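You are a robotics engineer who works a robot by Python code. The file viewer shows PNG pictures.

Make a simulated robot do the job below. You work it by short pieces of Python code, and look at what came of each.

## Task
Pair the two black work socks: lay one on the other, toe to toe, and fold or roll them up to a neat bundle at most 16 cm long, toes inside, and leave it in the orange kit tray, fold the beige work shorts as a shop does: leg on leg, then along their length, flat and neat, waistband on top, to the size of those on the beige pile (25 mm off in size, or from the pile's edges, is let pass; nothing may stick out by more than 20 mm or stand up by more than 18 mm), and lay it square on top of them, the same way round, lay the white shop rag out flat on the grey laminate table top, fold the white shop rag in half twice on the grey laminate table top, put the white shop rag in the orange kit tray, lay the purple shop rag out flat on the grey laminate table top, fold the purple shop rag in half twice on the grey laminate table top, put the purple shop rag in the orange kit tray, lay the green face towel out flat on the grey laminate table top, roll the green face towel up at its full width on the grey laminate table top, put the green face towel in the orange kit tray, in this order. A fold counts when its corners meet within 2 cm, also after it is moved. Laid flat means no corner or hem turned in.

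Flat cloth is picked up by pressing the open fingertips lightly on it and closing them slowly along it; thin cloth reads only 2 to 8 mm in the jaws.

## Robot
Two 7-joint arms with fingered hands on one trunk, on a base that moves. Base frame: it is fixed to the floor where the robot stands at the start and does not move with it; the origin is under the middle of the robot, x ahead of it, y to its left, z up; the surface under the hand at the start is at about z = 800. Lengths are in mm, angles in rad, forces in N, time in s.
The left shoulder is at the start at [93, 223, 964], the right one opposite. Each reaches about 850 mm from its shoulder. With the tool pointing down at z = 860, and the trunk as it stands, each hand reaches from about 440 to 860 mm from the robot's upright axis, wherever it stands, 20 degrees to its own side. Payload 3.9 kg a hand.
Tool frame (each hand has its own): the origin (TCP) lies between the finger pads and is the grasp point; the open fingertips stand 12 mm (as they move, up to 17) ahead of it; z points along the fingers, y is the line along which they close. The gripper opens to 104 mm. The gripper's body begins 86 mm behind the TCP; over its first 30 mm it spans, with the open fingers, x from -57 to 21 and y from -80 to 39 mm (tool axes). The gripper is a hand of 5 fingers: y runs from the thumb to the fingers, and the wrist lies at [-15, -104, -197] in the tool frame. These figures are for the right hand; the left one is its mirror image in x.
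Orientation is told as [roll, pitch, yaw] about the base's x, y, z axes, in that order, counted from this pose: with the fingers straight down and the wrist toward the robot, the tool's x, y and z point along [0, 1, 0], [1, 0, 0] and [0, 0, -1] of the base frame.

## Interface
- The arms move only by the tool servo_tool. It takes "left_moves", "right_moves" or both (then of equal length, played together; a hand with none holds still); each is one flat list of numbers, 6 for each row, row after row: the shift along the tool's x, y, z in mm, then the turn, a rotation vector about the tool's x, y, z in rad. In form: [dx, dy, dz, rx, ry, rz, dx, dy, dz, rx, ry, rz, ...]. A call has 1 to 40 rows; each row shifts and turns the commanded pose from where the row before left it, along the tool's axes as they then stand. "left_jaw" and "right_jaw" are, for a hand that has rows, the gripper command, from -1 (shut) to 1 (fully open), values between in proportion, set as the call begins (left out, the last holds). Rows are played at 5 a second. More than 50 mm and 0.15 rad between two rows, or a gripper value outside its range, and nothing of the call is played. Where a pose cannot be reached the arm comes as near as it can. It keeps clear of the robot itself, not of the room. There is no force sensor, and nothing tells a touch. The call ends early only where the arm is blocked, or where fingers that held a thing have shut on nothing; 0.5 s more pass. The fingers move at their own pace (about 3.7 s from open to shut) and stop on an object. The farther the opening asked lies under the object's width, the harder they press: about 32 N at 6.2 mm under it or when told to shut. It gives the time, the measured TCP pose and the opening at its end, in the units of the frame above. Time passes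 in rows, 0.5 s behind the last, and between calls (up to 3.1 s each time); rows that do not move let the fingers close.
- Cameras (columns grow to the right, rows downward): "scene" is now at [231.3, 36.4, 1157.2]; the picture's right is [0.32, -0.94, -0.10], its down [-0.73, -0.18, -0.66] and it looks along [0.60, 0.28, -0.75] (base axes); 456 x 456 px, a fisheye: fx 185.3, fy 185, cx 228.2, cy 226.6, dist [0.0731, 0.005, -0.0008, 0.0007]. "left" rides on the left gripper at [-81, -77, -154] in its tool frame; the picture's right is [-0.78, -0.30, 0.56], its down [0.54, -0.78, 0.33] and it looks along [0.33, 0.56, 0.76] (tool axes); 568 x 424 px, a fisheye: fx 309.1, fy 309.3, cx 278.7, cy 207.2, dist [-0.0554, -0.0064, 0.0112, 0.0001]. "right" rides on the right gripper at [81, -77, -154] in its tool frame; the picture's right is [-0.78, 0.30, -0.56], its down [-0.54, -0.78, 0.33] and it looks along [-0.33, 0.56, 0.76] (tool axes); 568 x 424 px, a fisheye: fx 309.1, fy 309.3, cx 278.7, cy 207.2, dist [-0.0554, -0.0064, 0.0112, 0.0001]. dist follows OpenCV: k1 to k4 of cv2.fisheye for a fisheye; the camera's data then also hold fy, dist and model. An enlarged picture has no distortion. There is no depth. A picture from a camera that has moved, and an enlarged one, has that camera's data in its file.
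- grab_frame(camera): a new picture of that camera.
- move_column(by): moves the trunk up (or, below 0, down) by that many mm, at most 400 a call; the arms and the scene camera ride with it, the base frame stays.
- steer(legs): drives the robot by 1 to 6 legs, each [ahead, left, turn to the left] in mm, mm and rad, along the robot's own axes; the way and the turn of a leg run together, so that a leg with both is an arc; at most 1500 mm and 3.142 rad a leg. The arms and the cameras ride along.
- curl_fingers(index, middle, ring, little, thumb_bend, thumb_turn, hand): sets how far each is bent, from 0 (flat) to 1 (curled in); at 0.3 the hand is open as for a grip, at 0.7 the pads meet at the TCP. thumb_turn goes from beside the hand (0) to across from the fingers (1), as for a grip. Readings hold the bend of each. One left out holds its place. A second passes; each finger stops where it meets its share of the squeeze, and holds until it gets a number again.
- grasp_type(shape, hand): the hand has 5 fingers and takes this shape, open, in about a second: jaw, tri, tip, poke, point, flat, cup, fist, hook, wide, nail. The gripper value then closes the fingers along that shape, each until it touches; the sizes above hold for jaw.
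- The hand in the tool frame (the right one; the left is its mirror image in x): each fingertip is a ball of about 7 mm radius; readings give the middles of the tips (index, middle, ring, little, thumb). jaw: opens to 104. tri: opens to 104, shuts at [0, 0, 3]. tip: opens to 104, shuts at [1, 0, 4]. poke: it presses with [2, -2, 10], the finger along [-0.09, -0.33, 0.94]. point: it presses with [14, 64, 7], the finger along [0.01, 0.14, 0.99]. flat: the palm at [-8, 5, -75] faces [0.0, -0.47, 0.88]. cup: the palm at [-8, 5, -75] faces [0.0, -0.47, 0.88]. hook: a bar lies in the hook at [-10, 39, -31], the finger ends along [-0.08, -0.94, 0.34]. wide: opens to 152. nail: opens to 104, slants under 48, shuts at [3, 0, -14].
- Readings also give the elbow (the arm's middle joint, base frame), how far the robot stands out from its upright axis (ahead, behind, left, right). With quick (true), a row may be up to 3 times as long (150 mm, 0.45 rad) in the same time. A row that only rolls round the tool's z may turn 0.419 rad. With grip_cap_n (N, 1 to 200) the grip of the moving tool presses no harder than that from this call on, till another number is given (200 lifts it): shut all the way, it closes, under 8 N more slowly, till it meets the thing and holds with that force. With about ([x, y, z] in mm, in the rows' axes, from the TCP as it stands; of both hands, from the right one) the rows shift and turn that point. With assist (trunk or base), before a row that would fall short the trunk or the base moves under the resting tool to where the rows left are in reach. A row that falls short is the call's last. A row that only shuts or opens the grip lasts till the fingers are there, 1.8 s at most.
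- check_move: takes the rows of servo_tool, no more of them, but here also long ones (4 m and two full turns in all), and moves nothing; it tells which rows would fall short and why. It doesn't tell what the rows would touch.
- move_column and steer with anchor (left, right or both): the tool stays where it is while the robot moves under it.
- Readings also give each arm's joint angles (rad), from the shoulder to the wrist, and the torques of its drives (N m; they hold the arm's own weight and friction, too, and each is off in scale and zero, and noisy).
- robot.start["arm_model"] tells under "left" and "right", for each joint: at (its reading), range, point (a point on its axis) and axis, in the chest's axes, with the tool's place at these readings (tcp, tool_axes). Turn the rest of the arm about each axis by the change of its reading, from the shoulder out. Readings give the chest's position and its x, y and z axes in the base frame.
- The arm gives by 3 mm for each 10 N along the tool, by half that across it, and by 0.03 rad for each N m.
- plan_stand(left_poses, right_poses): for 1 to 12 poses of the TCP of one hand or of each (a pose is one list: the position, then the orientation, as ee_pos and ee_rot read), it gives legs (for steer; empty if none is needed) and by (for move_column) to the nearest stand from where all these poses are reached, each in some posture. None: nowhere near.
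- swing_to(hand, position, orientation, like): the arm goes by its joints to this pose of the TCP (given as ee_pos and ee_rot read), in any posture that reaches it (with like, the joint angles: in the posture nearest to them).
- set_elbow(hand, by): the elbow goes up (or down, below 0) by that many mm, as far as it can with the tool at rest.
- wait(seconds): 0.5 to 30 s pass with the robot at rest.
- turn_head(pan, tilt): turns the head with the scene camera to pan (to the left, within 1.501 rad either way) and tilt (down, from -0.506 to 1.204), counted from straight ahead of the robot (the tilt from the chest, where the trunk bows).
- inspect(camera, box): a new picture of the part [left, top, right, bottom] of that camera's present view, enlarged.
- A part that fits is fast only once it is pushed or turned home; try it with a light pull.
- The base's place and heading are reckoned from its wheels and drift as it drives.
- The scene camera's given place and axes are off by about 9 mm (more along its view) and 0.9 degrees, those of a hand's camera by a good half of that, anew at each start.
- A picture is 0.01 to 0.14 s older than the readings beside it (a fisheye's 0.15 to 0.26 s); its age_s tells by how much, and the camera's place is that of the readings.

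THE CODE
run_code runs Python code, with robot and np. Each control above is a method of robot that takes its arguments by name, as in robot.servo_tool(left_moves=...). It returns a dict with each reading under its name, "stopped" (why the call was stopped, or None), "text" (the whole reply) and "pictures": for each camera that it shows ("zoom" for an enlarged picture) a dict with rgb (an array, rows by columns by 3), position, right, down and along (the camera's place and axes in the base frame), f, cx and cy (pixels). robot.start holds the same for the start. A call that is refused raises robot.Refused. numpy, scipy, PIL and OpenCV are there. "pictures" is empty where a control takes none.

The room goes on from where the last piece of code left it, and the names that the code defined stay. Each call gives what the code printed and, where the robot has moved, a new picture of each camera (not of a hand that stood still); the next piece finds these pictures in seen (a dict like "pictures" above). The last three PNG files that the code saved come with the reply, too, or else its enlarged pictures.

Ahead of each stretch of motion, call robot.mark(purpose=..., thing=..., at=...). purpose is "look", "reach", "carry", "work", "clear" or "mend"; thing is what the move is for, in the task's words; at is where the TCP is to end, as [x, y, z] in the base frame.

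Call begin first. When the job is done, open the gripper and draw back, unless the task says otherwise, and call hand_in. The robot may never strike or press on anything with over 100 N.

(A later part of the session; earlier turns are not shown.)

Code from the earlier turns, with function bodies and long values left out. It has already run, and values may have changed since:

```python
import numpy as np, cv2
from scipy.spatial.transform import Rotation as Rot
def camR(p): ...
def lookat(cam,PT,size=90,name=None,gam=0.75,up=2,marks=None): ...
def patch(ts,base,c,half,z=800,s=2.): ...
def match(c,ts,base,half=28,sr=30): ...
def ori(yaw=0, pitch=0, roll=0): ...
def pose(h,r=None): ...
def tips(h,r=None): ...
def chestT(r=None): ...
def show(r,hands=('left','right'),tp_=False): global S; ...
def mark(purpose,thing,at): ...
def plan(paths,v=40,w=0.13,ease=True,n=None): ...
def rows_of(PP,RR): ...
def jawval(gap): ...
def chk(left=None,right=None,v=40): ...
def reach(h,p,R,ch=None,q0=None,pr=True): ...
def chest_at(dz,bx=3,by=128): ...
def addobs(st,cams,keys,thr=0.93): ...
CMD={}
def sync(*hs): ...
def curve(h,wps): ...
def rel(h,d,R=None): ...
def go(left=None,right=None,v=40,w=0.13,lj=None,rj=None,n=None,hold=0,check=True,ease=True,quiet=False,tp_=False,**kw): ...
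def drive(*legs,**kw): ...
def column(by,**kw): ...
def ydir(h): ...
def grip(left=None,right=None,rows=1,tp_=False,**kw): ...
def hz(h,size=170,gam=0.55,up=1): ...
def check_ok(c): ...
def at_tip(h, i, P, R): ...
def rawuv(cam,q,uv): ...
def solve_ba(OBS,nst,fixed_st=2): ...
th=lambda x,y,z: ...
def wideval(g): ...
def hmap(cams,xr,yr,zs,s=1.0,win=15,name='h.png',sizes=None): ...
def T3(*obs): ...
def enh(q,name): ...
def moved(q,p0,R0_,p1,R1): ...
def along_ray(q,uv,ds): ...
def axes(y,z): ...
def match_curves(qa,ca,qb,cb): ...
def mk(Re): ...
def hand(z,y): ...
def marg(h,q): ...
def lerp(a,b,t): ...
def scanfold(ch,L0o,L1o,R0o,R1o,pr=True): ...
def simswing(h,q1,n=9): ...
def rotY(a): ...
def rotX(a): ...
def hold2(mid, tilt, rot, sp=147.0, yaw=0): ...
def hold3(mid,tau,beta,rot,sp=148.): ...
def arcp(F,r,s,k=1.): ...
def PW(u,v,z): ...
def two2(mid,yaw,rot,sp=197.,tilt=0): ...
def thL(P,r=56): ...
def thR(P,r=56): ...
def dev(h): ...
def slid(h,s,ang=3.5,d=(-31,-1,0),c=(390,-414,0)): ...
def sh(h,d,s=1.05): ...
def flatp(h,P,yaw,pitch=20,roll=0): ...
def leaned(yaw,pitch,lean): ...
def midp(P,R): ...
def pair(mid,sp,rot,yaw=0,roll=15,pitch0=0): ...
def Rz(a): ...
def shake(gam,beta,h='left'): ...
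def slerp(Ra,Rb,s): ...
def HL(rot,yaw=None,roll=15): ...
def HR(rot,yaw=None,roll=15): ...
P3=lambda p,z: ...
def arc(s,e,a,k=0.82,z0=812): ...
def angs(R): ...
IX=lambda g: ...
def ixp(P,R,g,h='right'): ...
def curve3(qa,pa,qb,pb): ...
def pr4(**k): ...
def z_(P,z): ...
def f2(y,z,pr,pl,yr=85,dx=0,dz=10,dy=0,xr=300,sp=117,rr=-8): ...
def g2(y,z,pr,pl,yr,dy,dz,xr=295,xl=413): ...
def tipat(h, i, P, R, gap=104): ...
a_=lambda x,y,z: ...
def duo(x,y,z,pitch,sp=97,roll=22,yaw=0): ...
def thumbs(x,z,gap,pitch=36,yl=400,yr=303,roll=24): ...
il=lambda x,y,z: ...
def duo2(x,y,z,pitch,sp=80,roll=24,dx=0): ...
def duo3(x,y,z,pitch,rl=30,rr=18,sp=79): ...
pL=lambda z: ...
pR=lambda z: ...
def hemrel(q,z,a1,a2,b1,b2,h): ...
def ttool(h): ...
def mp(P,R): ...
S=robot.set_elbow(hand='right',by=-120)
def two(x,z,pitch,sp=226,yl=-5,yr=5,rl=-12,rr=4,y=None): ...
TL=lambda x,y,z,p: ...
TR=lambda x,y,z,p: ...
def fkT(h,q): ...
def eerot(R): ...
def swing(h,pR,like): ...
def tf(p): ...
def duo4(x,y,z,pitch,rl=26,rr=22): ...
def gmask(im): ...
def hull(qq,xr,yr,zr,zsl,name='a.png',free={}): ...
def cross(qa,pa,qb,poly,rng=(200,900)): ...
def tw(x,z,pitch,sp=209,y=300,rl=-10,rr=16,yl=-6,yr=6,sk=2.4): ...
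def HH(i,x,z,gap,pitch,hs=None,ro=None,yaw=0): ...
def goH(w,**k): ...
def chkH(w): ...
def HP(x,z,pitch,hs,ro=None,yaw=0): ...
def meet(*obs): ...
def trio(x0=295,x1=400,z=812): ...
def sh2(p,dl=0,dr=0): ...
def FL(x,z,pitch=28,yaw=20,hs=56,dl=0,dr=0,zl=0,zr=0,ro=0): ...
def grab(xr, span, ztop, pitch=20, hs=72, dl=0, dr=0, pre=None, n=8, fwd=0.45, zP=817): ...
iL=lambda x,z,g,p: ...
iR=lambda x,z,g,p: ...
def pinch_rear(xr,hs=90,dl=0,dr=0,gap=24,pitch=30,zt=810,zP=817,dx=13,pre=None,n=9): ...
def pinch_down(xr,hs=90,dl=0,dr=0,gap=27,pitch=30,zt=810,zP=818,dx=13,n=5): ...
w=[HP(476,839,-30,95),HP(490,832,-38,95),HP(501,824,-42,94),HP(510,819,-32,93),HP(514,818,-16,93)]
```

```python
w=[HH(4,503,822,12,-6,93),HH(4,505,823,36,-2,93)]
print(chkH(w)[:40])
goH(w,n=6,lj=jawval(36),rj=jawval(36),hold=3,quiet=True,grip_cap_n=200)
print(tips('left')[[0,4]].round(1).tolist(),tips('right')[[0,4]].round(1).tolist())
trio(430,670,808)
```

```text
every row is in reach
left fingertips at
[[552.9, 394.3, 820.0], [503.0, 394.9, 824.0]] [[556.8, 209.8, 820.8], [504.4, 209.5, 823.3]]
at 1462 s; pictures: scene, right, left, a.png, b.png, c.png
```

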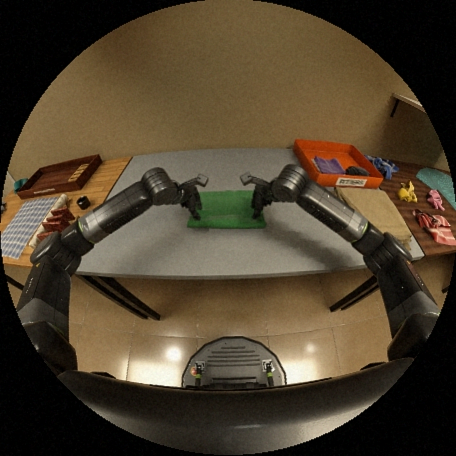

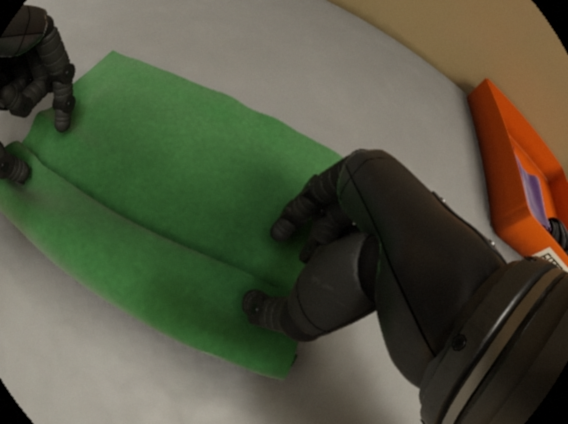

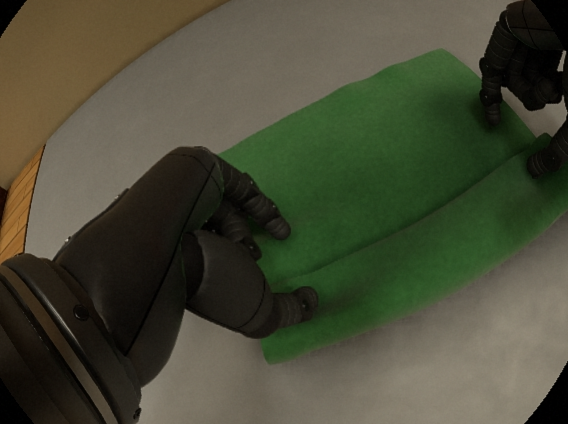

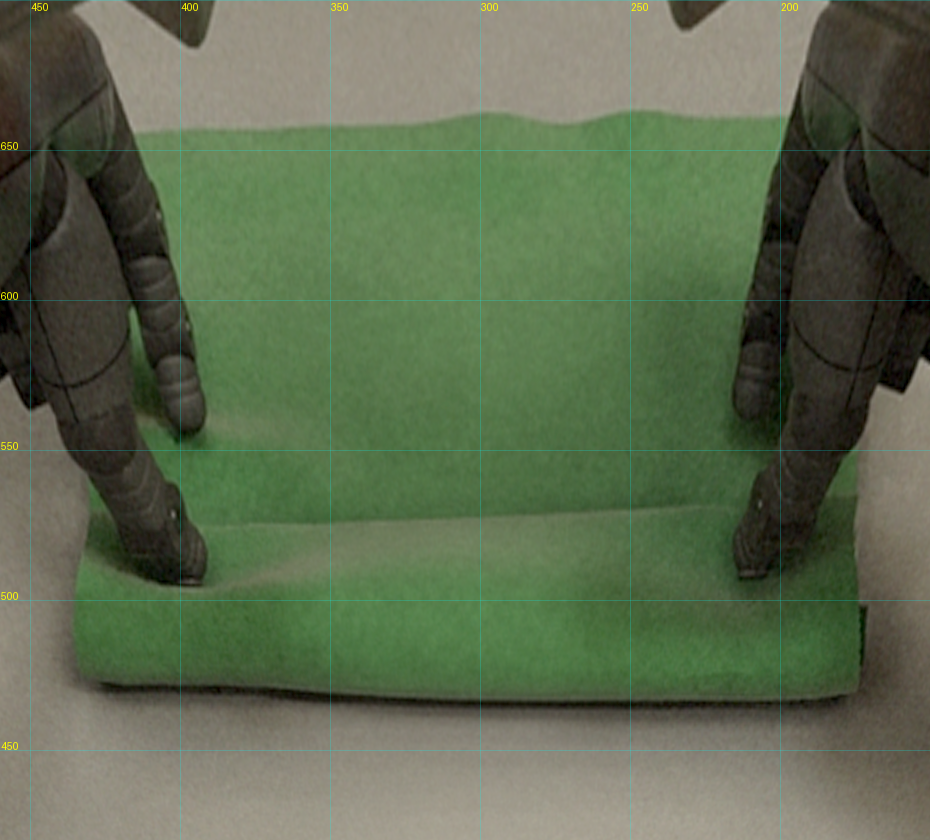

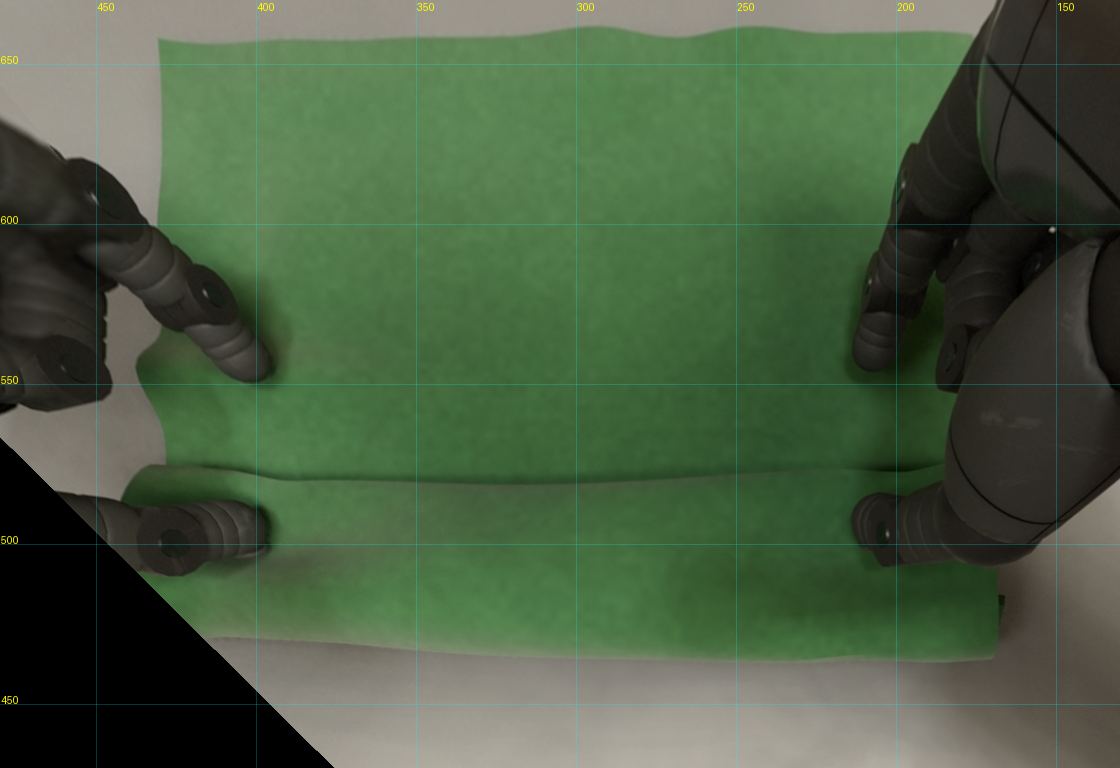

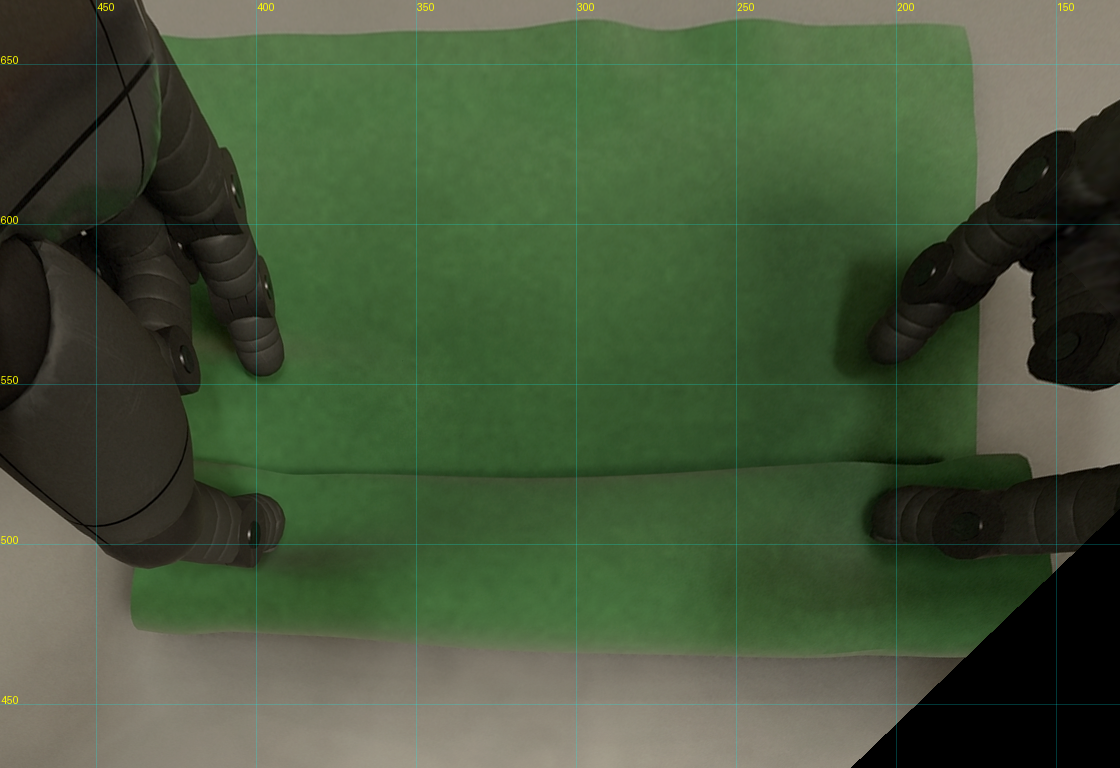

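```python
mark('reach','green face towel',[470,302,828])
w=[HH(4,503,840,36,0,92),HH(4,478,847,36,2,91),HH(4,451,838,36,8,90),HH(4,447,820,36,20,90)]
print(chkH(w)[:40])
goH(w,n=8,hold=3,quiet=True)
print(tips('left')[[0,4]].round(1).tolist(),tips('right')[[0,4]].round(1).tolist())
trio(420,560,812)
```

```text
every row is in reach
left fingertips at
[[491.9, 391.6, 835.9], [443.0, 391.4, 819.7]] [[495.8, 212.6, 836.8], [447.1, 212.1, 818.7]]
at 1464 s; pictures: scene, right, left, a.png, b.png, c.png
```

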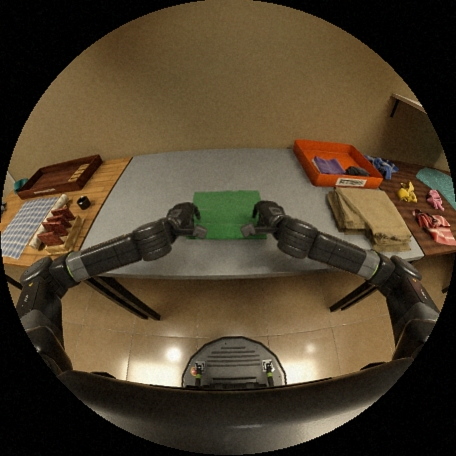

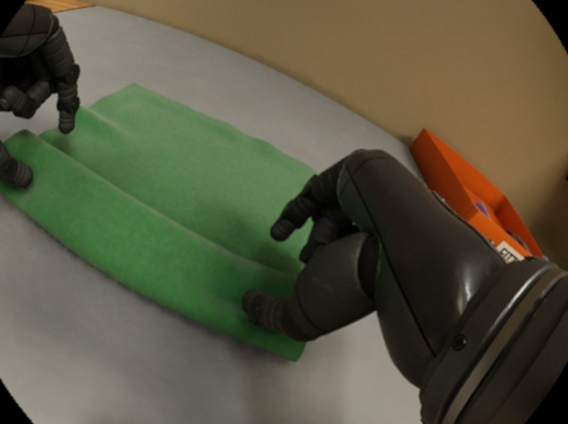

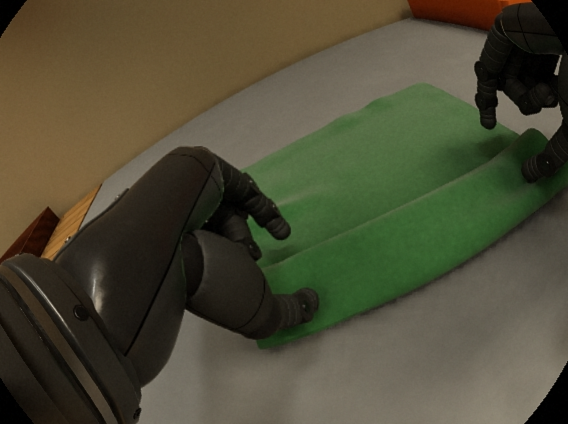

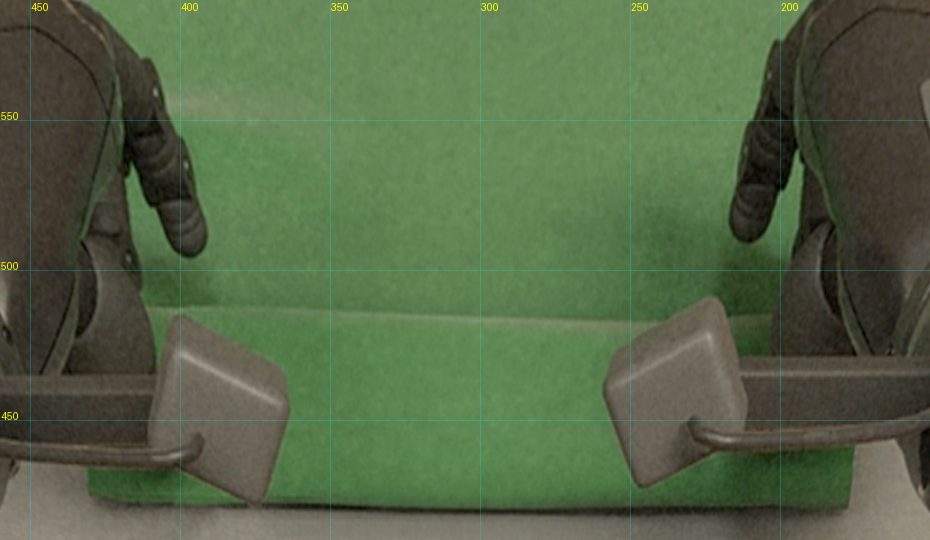

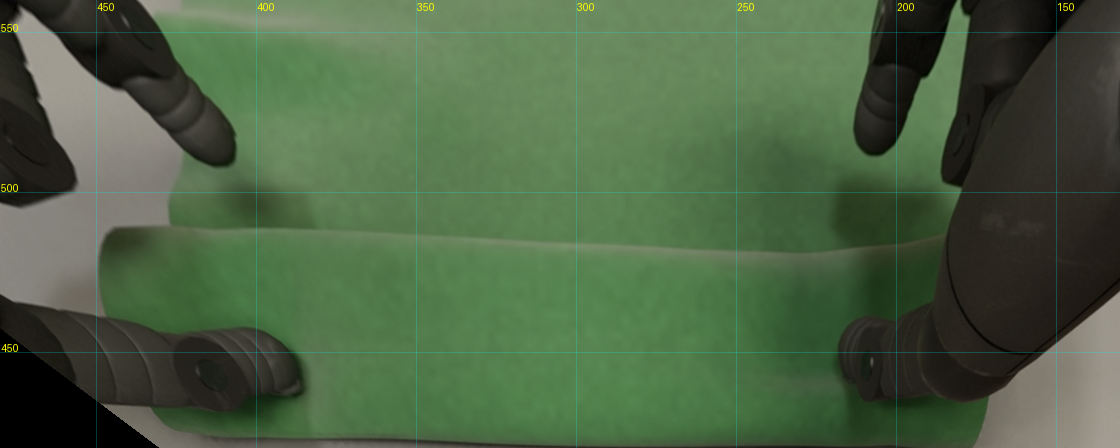

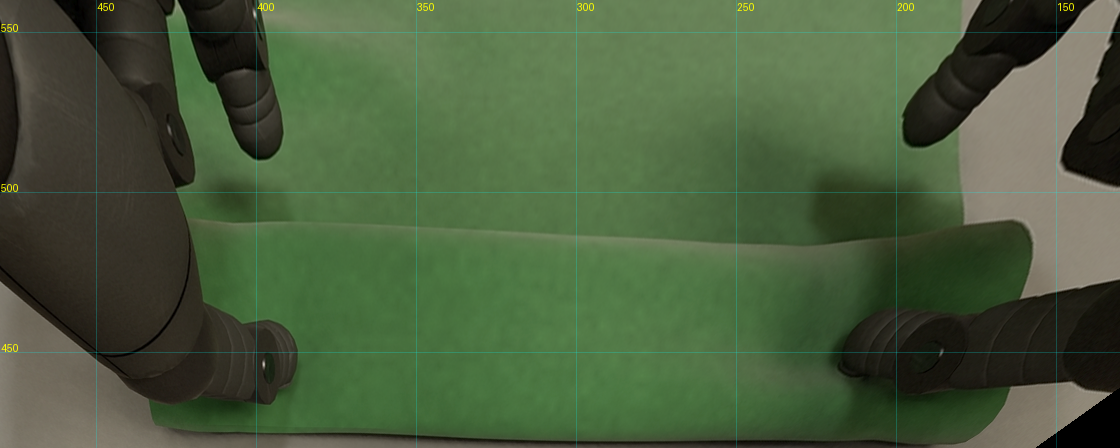

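```python
mark('mend','green face towel',[420,302,830])
w=[HH(4,443,834,33,20,90),HH(4,418,836,28,21,90),HH(4,398,824,27,22,90)]
goH(w,n=7,lj=jawval(27),rj=jawval(27),hold=3,quiet=True,grip_cap_n=200)
print(tips('left')[[0,4]].round(1).tolist(),tips('right')[[0,4]].round(1).tolist())
trio(380,520,810)
```

```text
[[435.6, 392.3, 839.4], [395.8, 392.5, 824.1]] [[437.3, 212.5, 838.8], [398.7, 212.2, 824.4]]
at 1466 s; pictures: scene, right, left, a.png, b.png, c.png
```

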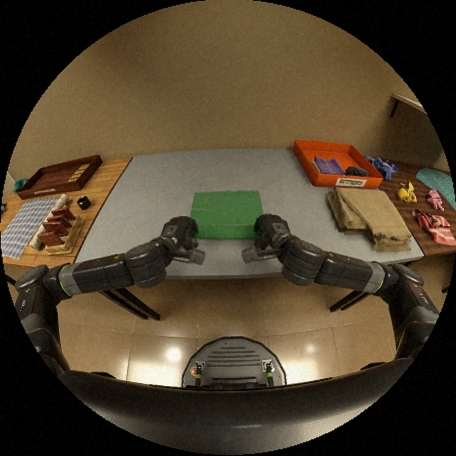

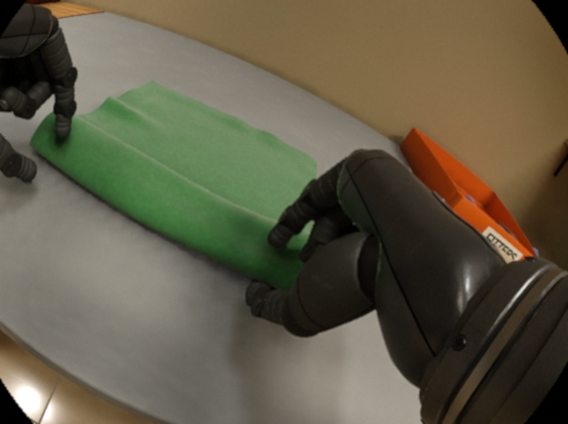

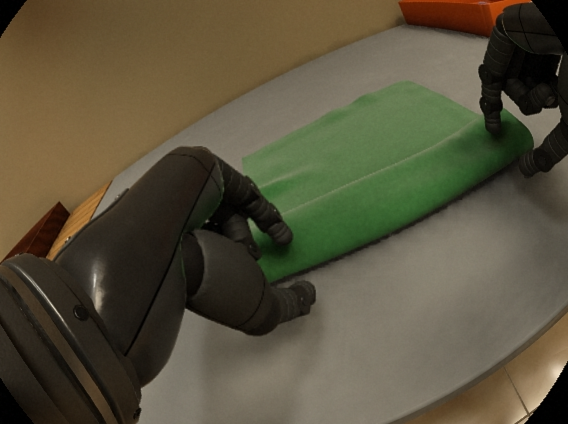

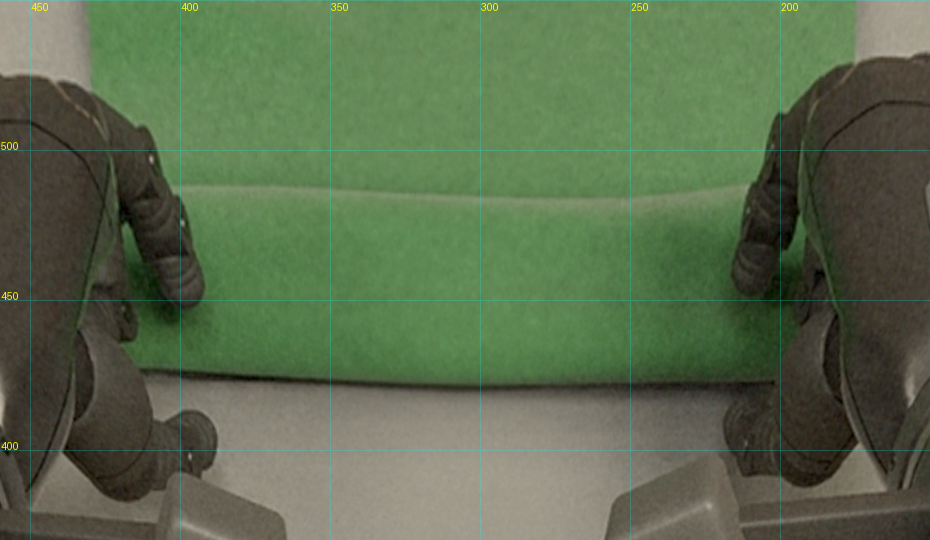

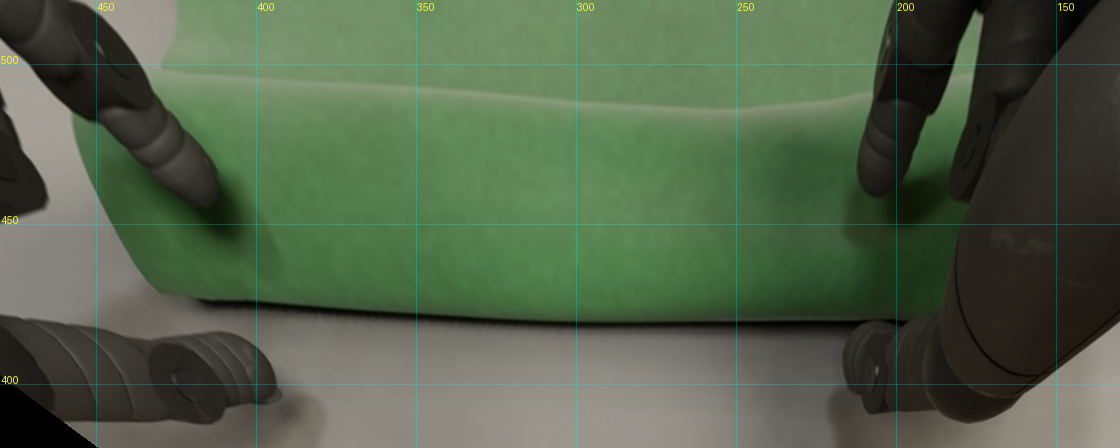

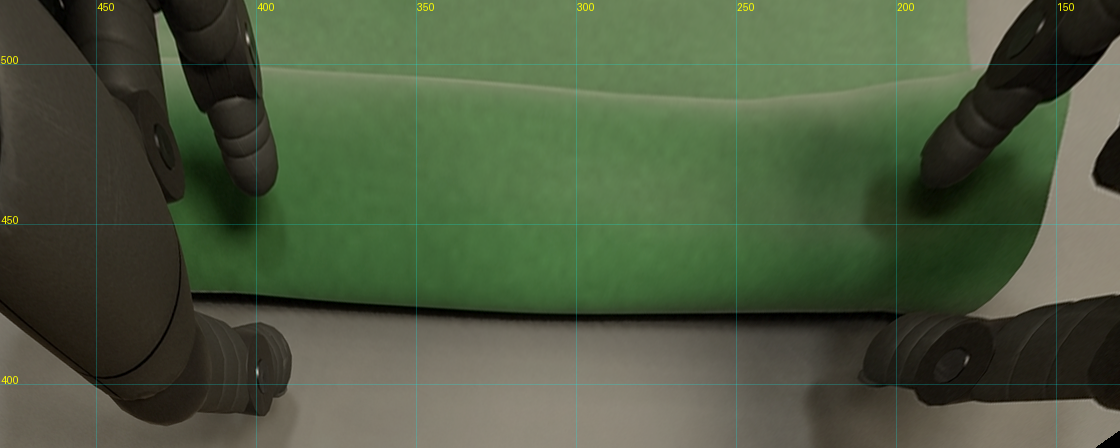

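```python
mark('reach','green face towel',[434,302,816])
pinch_down(422,dl=4,dr=-3,gap=27,pitch=25,zt=809.5,zP=815.5,dx=12,n=4)
trio(380,520,810)
```

```text
open [[453.1, 391.6, 827.1], [414.1, 391.8, 809.9]] [[448.0, 212.2, 826.5], [410.2, 211.9, 810.1]]
shut [[440.3, 389.3, 817.5], [431.3, 391.5, 813.8]] [[436.7, 212.5, 816.6], [420.4, 212.1, 809.3]]
at 1470 s; pictures: scene, right, left, a.png, b.png, c.png
```

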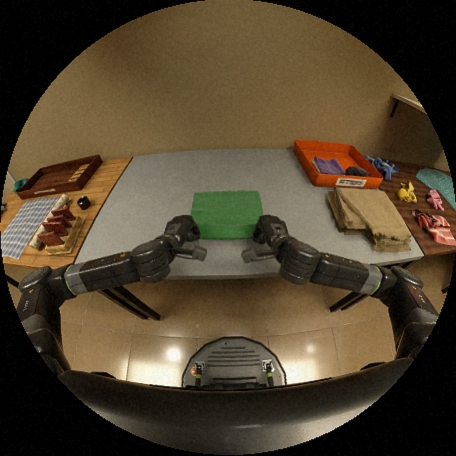

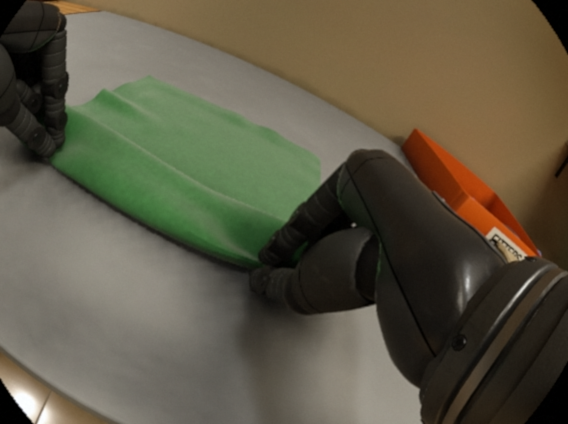

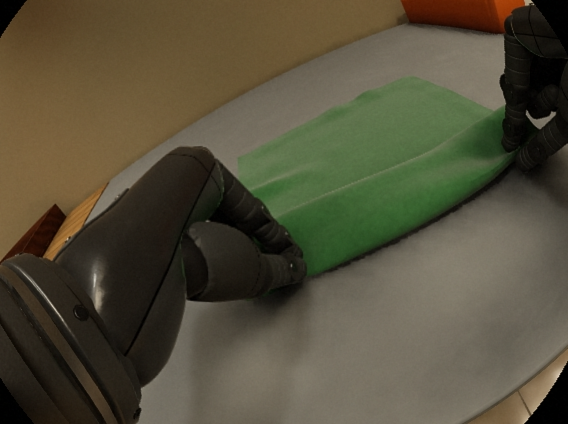

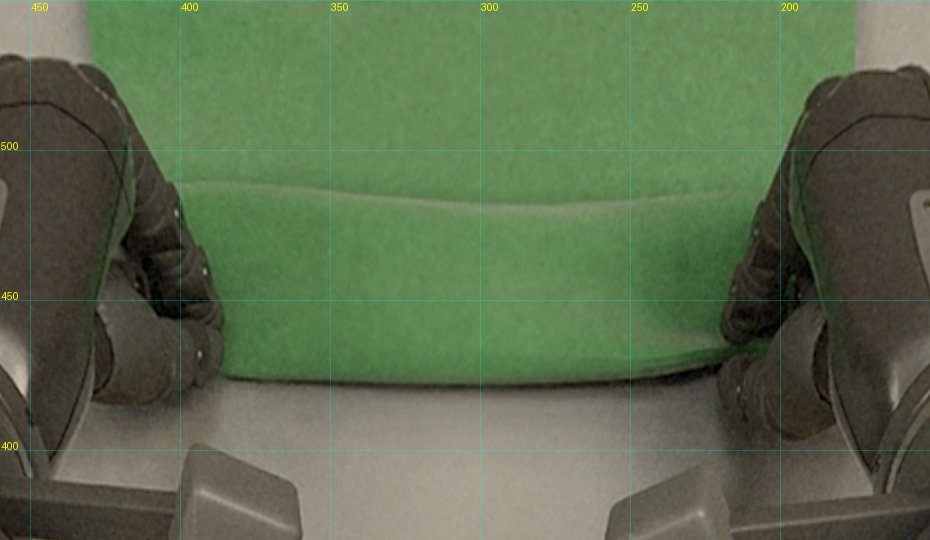

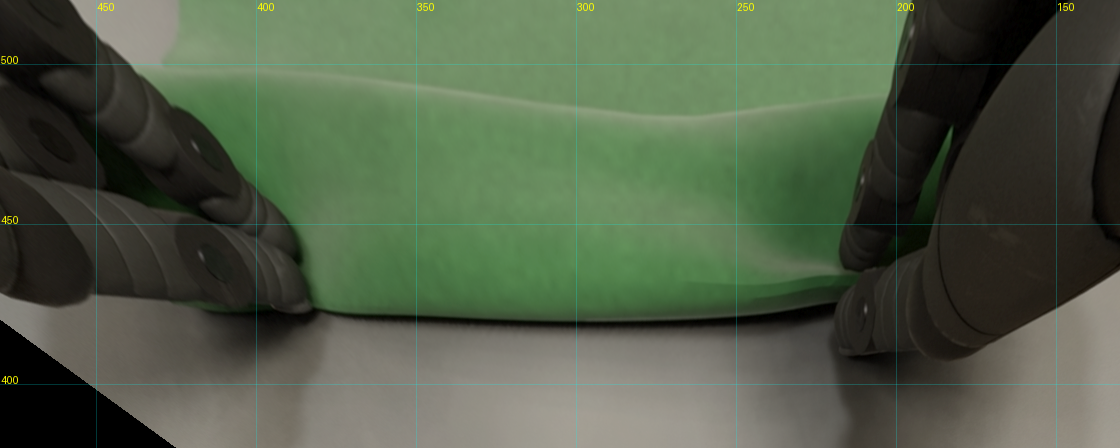

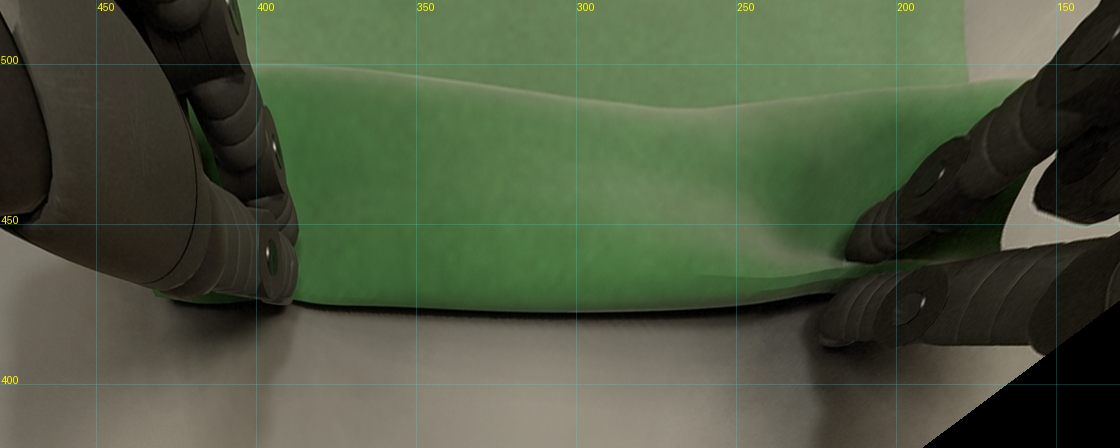

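```python
mark('mend','green face towel',[436,392,814])
w=[HH(4,426,828,8,24,90)[0],HH(4,413,824,28,22,90)[0],HH(4,415,809.3,32,19,90)[0]]
go(left=w,n=10,lj=jawval(32),hold=1,quiet=True,grip_cap_n=200)
print('open',tips('left')[[0,4]].round(1).tolist())
go(left=[HP(438,814,22,90)[0]],n=3,lj=-1,hold=6,quiet=True,grip_cap_n=6)
print('shut',tips('left')[[0,4]].round(1).tolist(),tips('right')[[0,4]].round(1).tolist())
trio(380,520,810)
```

```text
open [[454.6, 391.7, 823.8], [411.7, 391.0, 809.1]]
shut [[441.4, 390.0, 815.9], [425.2, 391.9, 809.3]] [[438.5, 213.0, 817.7], [422.6, 211.2, 810.0]]
at 1474 s; pictures: scene, a.png, b.png, c.png
```

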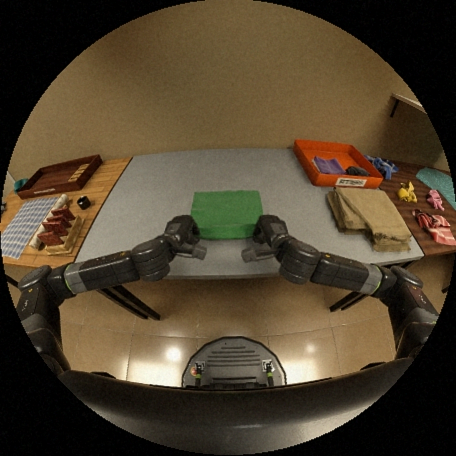

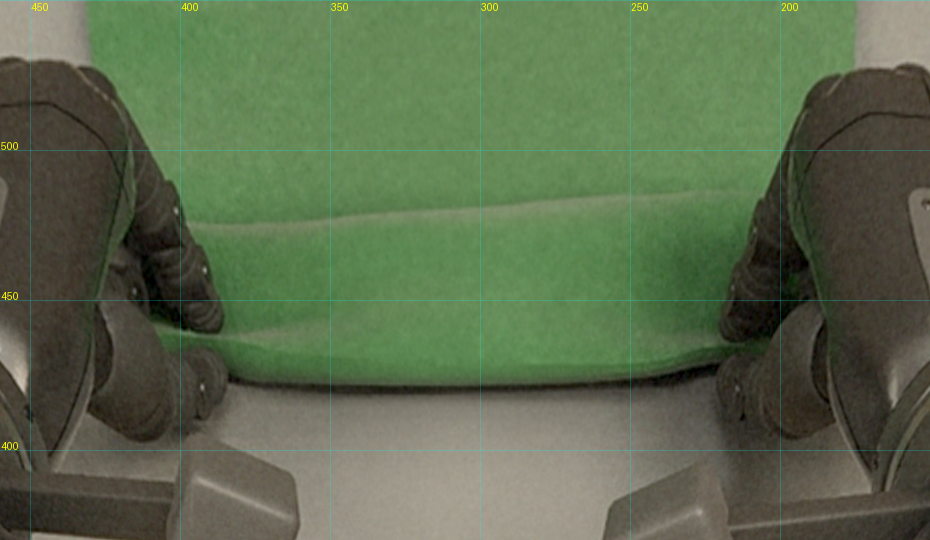

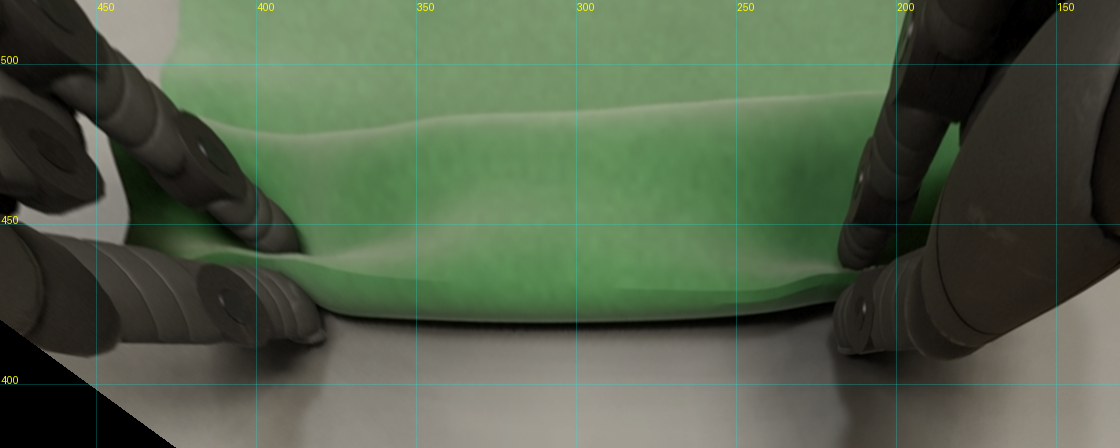

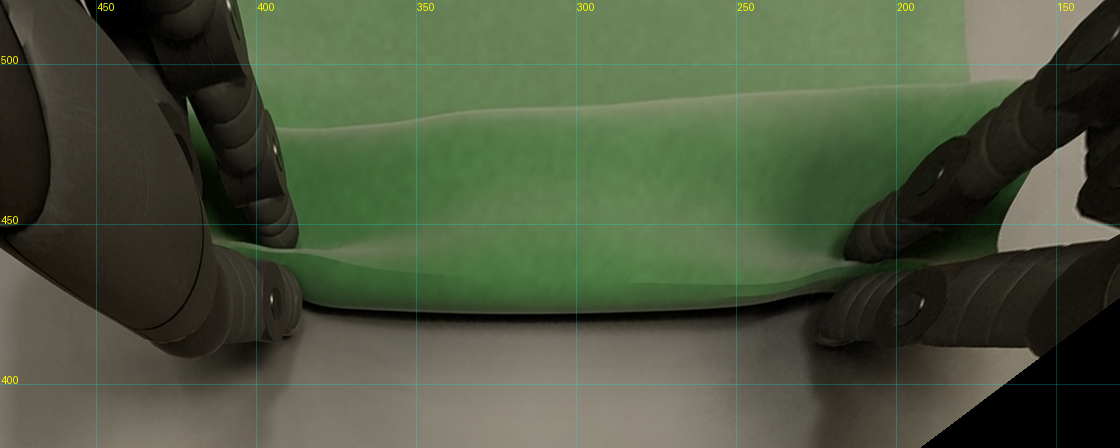

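```python
mark('work','green face towel',[492,302,824])
w=[sh2(HP(438,829,14,92),2,-2),sh2(HP(454,839,2,94),1,-1),HP(472,842,-6,95),HP(486,836,-10,95),HP(492,824,-10,94)]
goH(w,n=13,hold=2,quiet=True)
print(tips('left')[[0,4]].round(1).tolist(),tips('right')[[0,4]].round(1).tolist())
trio(420,560,812)
```

```text
[[493.9, 394.0, 822.5], [476.9, 395.3, 826.2]] [[497.1, 209.9, 824.4], [480.9, 209.0, 826.0]]
at 1478 s; pictures: scene, right, left, a.png, b.png, c.png
```

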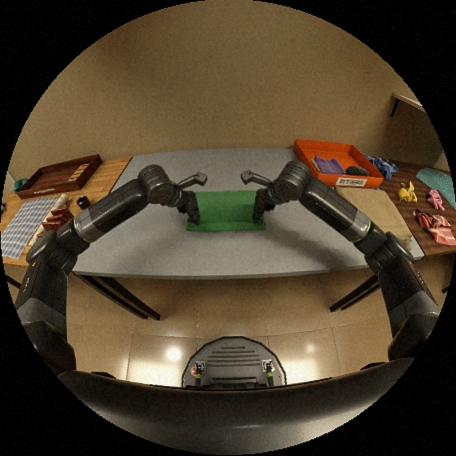

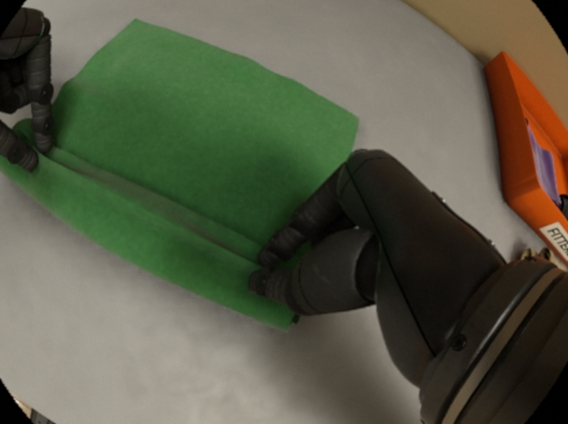

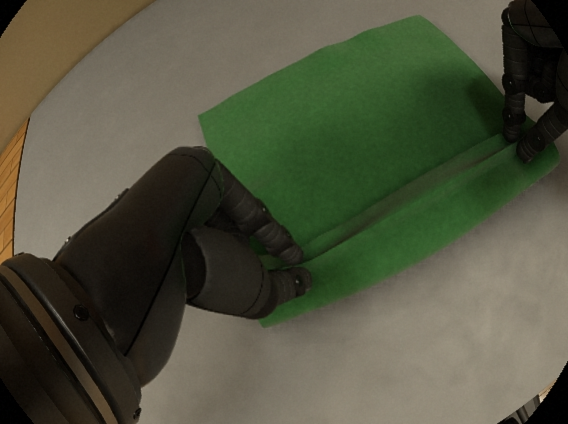

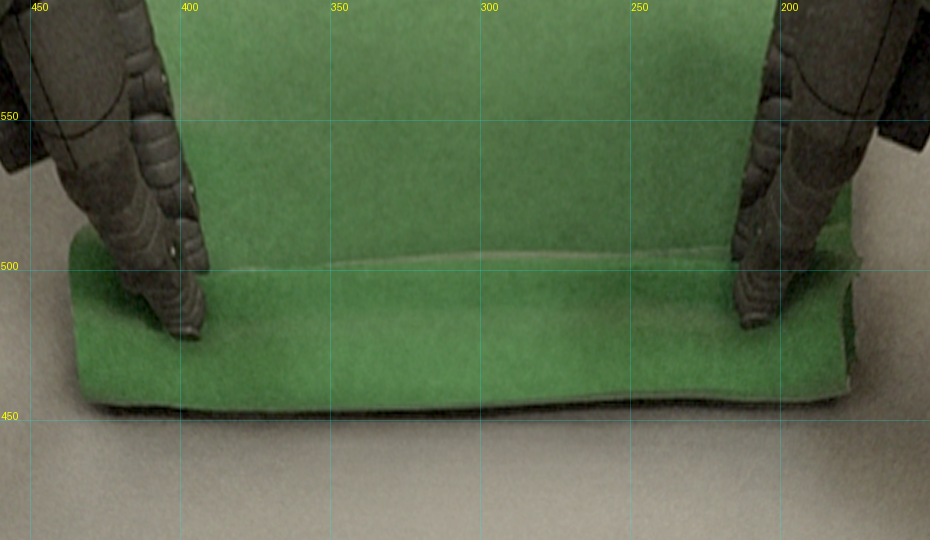

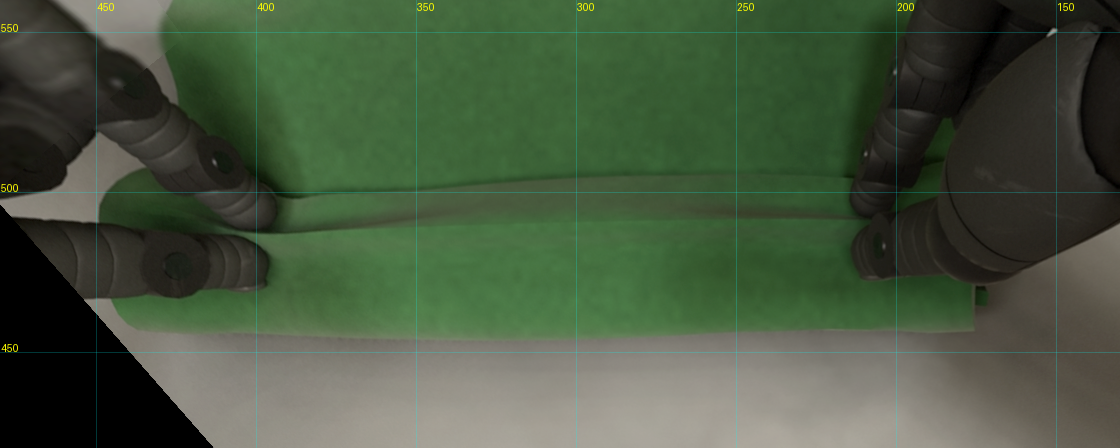

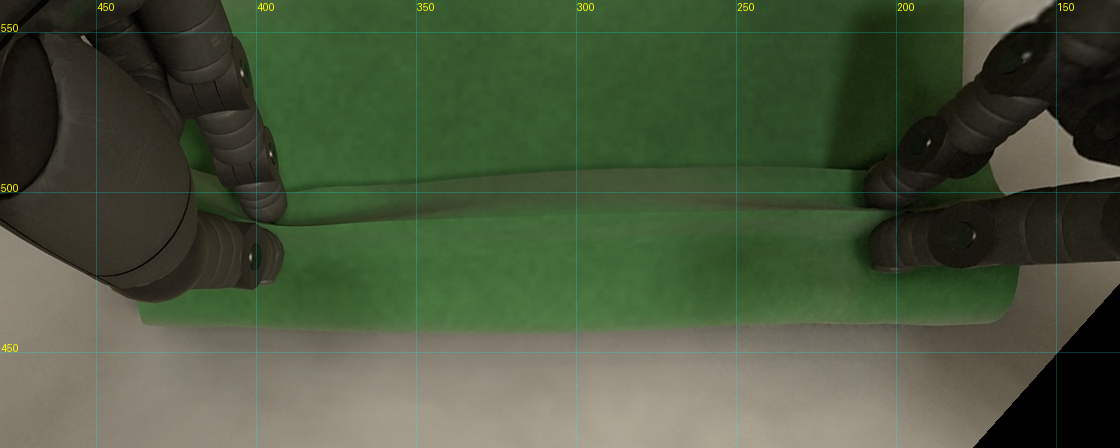

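```python
def steps(w,gap=None,hold=0,**kw):
    rows={}
    for j,h in enumerate(('left','right')):
        PP=np.array([CMD[h][0]]+[p[j][0] for p in w]); RR=Rot.from_matrix(np.array([CMD[h][1]]+[p[j][1] for p in w]))
        rw=rows_of(PP,RR)
        assert np.linalg.norm(rw[:,3:],axis=1).max()<0.1499,(np.linalg.norm(rw[:,3:],axis=1).round(3))
        rows[h]=np.vstack([rw,np.zeros((hold,6))])
    a={h+'_moves':[float(x) for x in rows[h].ravel()] for h in rows}
    c=robot.check_move(**a)
    if not check_ok(c): print('CHECK:',c['text']); raise RuntimeError('not reachable')
    if gap is not None: a['left_jaw']=a['right_jaw']=jawval(gap)
    r=robot.servo_tool(**a,**kw); globals()['S']=r
    if r['stopped']:
        print(r['text'][:400]); sync(); raise RuntimeError('stopped')
    CMD['left'],CMD['right']=w[-1]
    return r
def tt2(): print('I/T L',tips('left')[[0,4]].round(1).tolist(),'R',tips('right')[[0,4]].round(1).tolist(),'gaps',S['left_finger_gap'],S['right_finger_gap'])
mark('work','green face towel',[468,302,822])
seq=[(9,-17),(15,-25),(20,-32),(26,-32),(32,-26),(37,-18),(38,-10),(38,-3),(38,1)]
w=[HH(0,493,821.5,g,p,93.5) for g,p in seq]
steps(w,gap=38,hold=2,grip_cap_n=200); tt2()
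trio(410,550,812)
```

```text
I/T L [[491.2, 398.3, 821.4], [437.0, 399.2, 821.0]] R [[494.6, 205.3, 820.5], [442.4, 205.1, 820.6]] gaps 39.3 38.8
at 1480 s; pictures: scene, right, left, a.png, b.png, c.png
```

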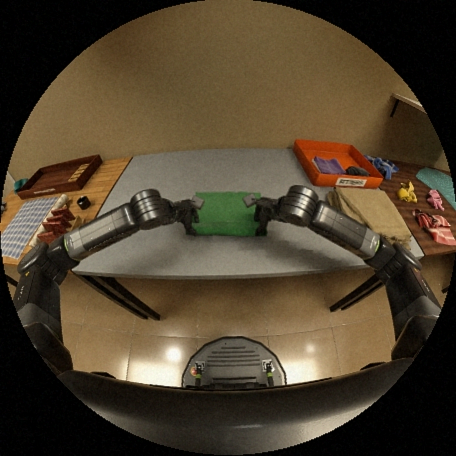

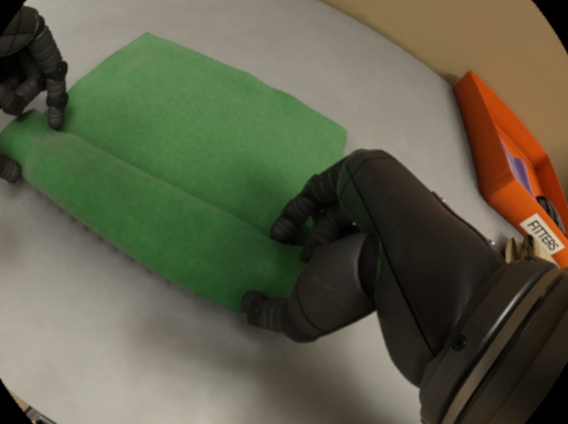

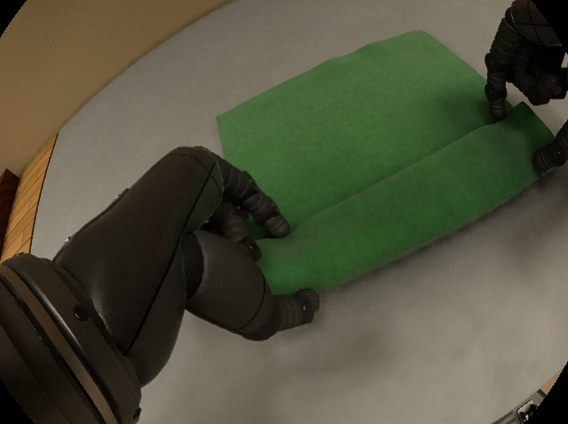

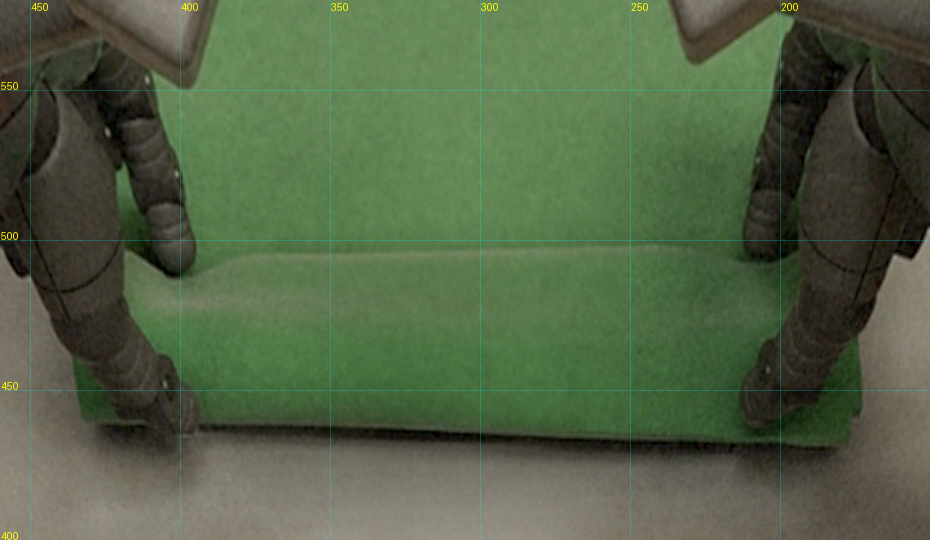

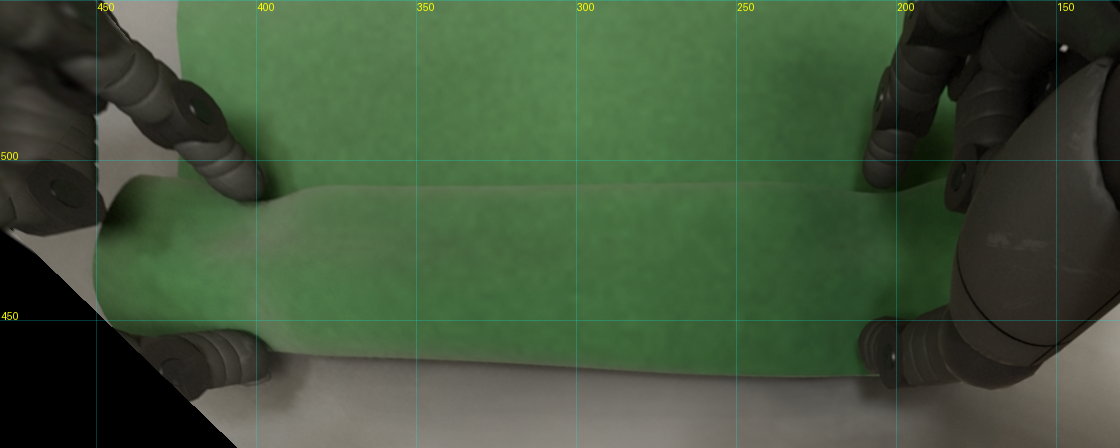

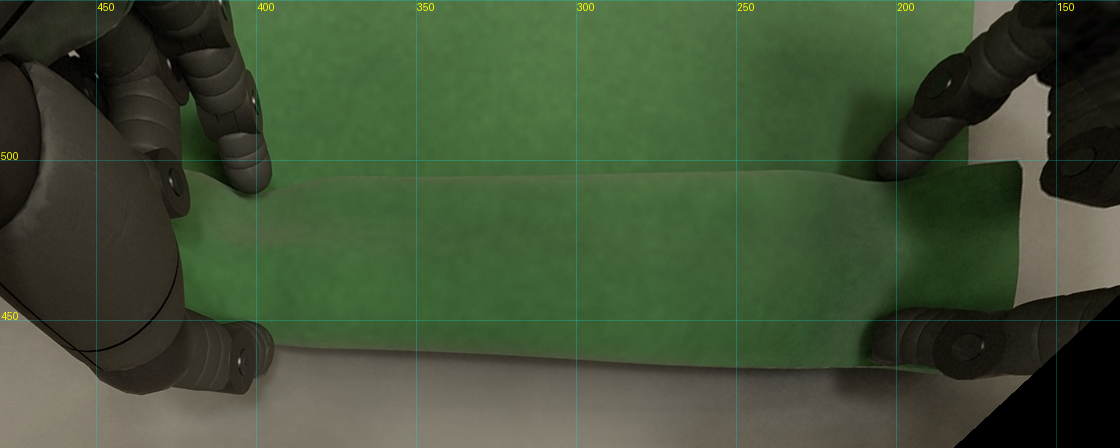

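```python
mark('work','green face towel',[465,302,832])
seq=[(442,820,33,9),(444,820,27,17),(447,820,22,25),(450,820,17,33),(452,820,16,41),(454,820,16,46)]
w=[sh2(HH(4,x,z,g,p,94),0,-1) for x,z,g,p in seq]
steps(w,gap=16,hold=2,grip_cap_n=200); tt2()
trio(420,670,808)
```

```text
I/T L [[469.2, 393.8, 838.0], [453.6, 395.2, 823.9]] R [[471.1, 209.0, 837.6], [456.1, 208.5, 823.8]] gaps 6.6 10.6
at 1482 s; pictures: scene, right, left, a.png, b.png, c.png
```

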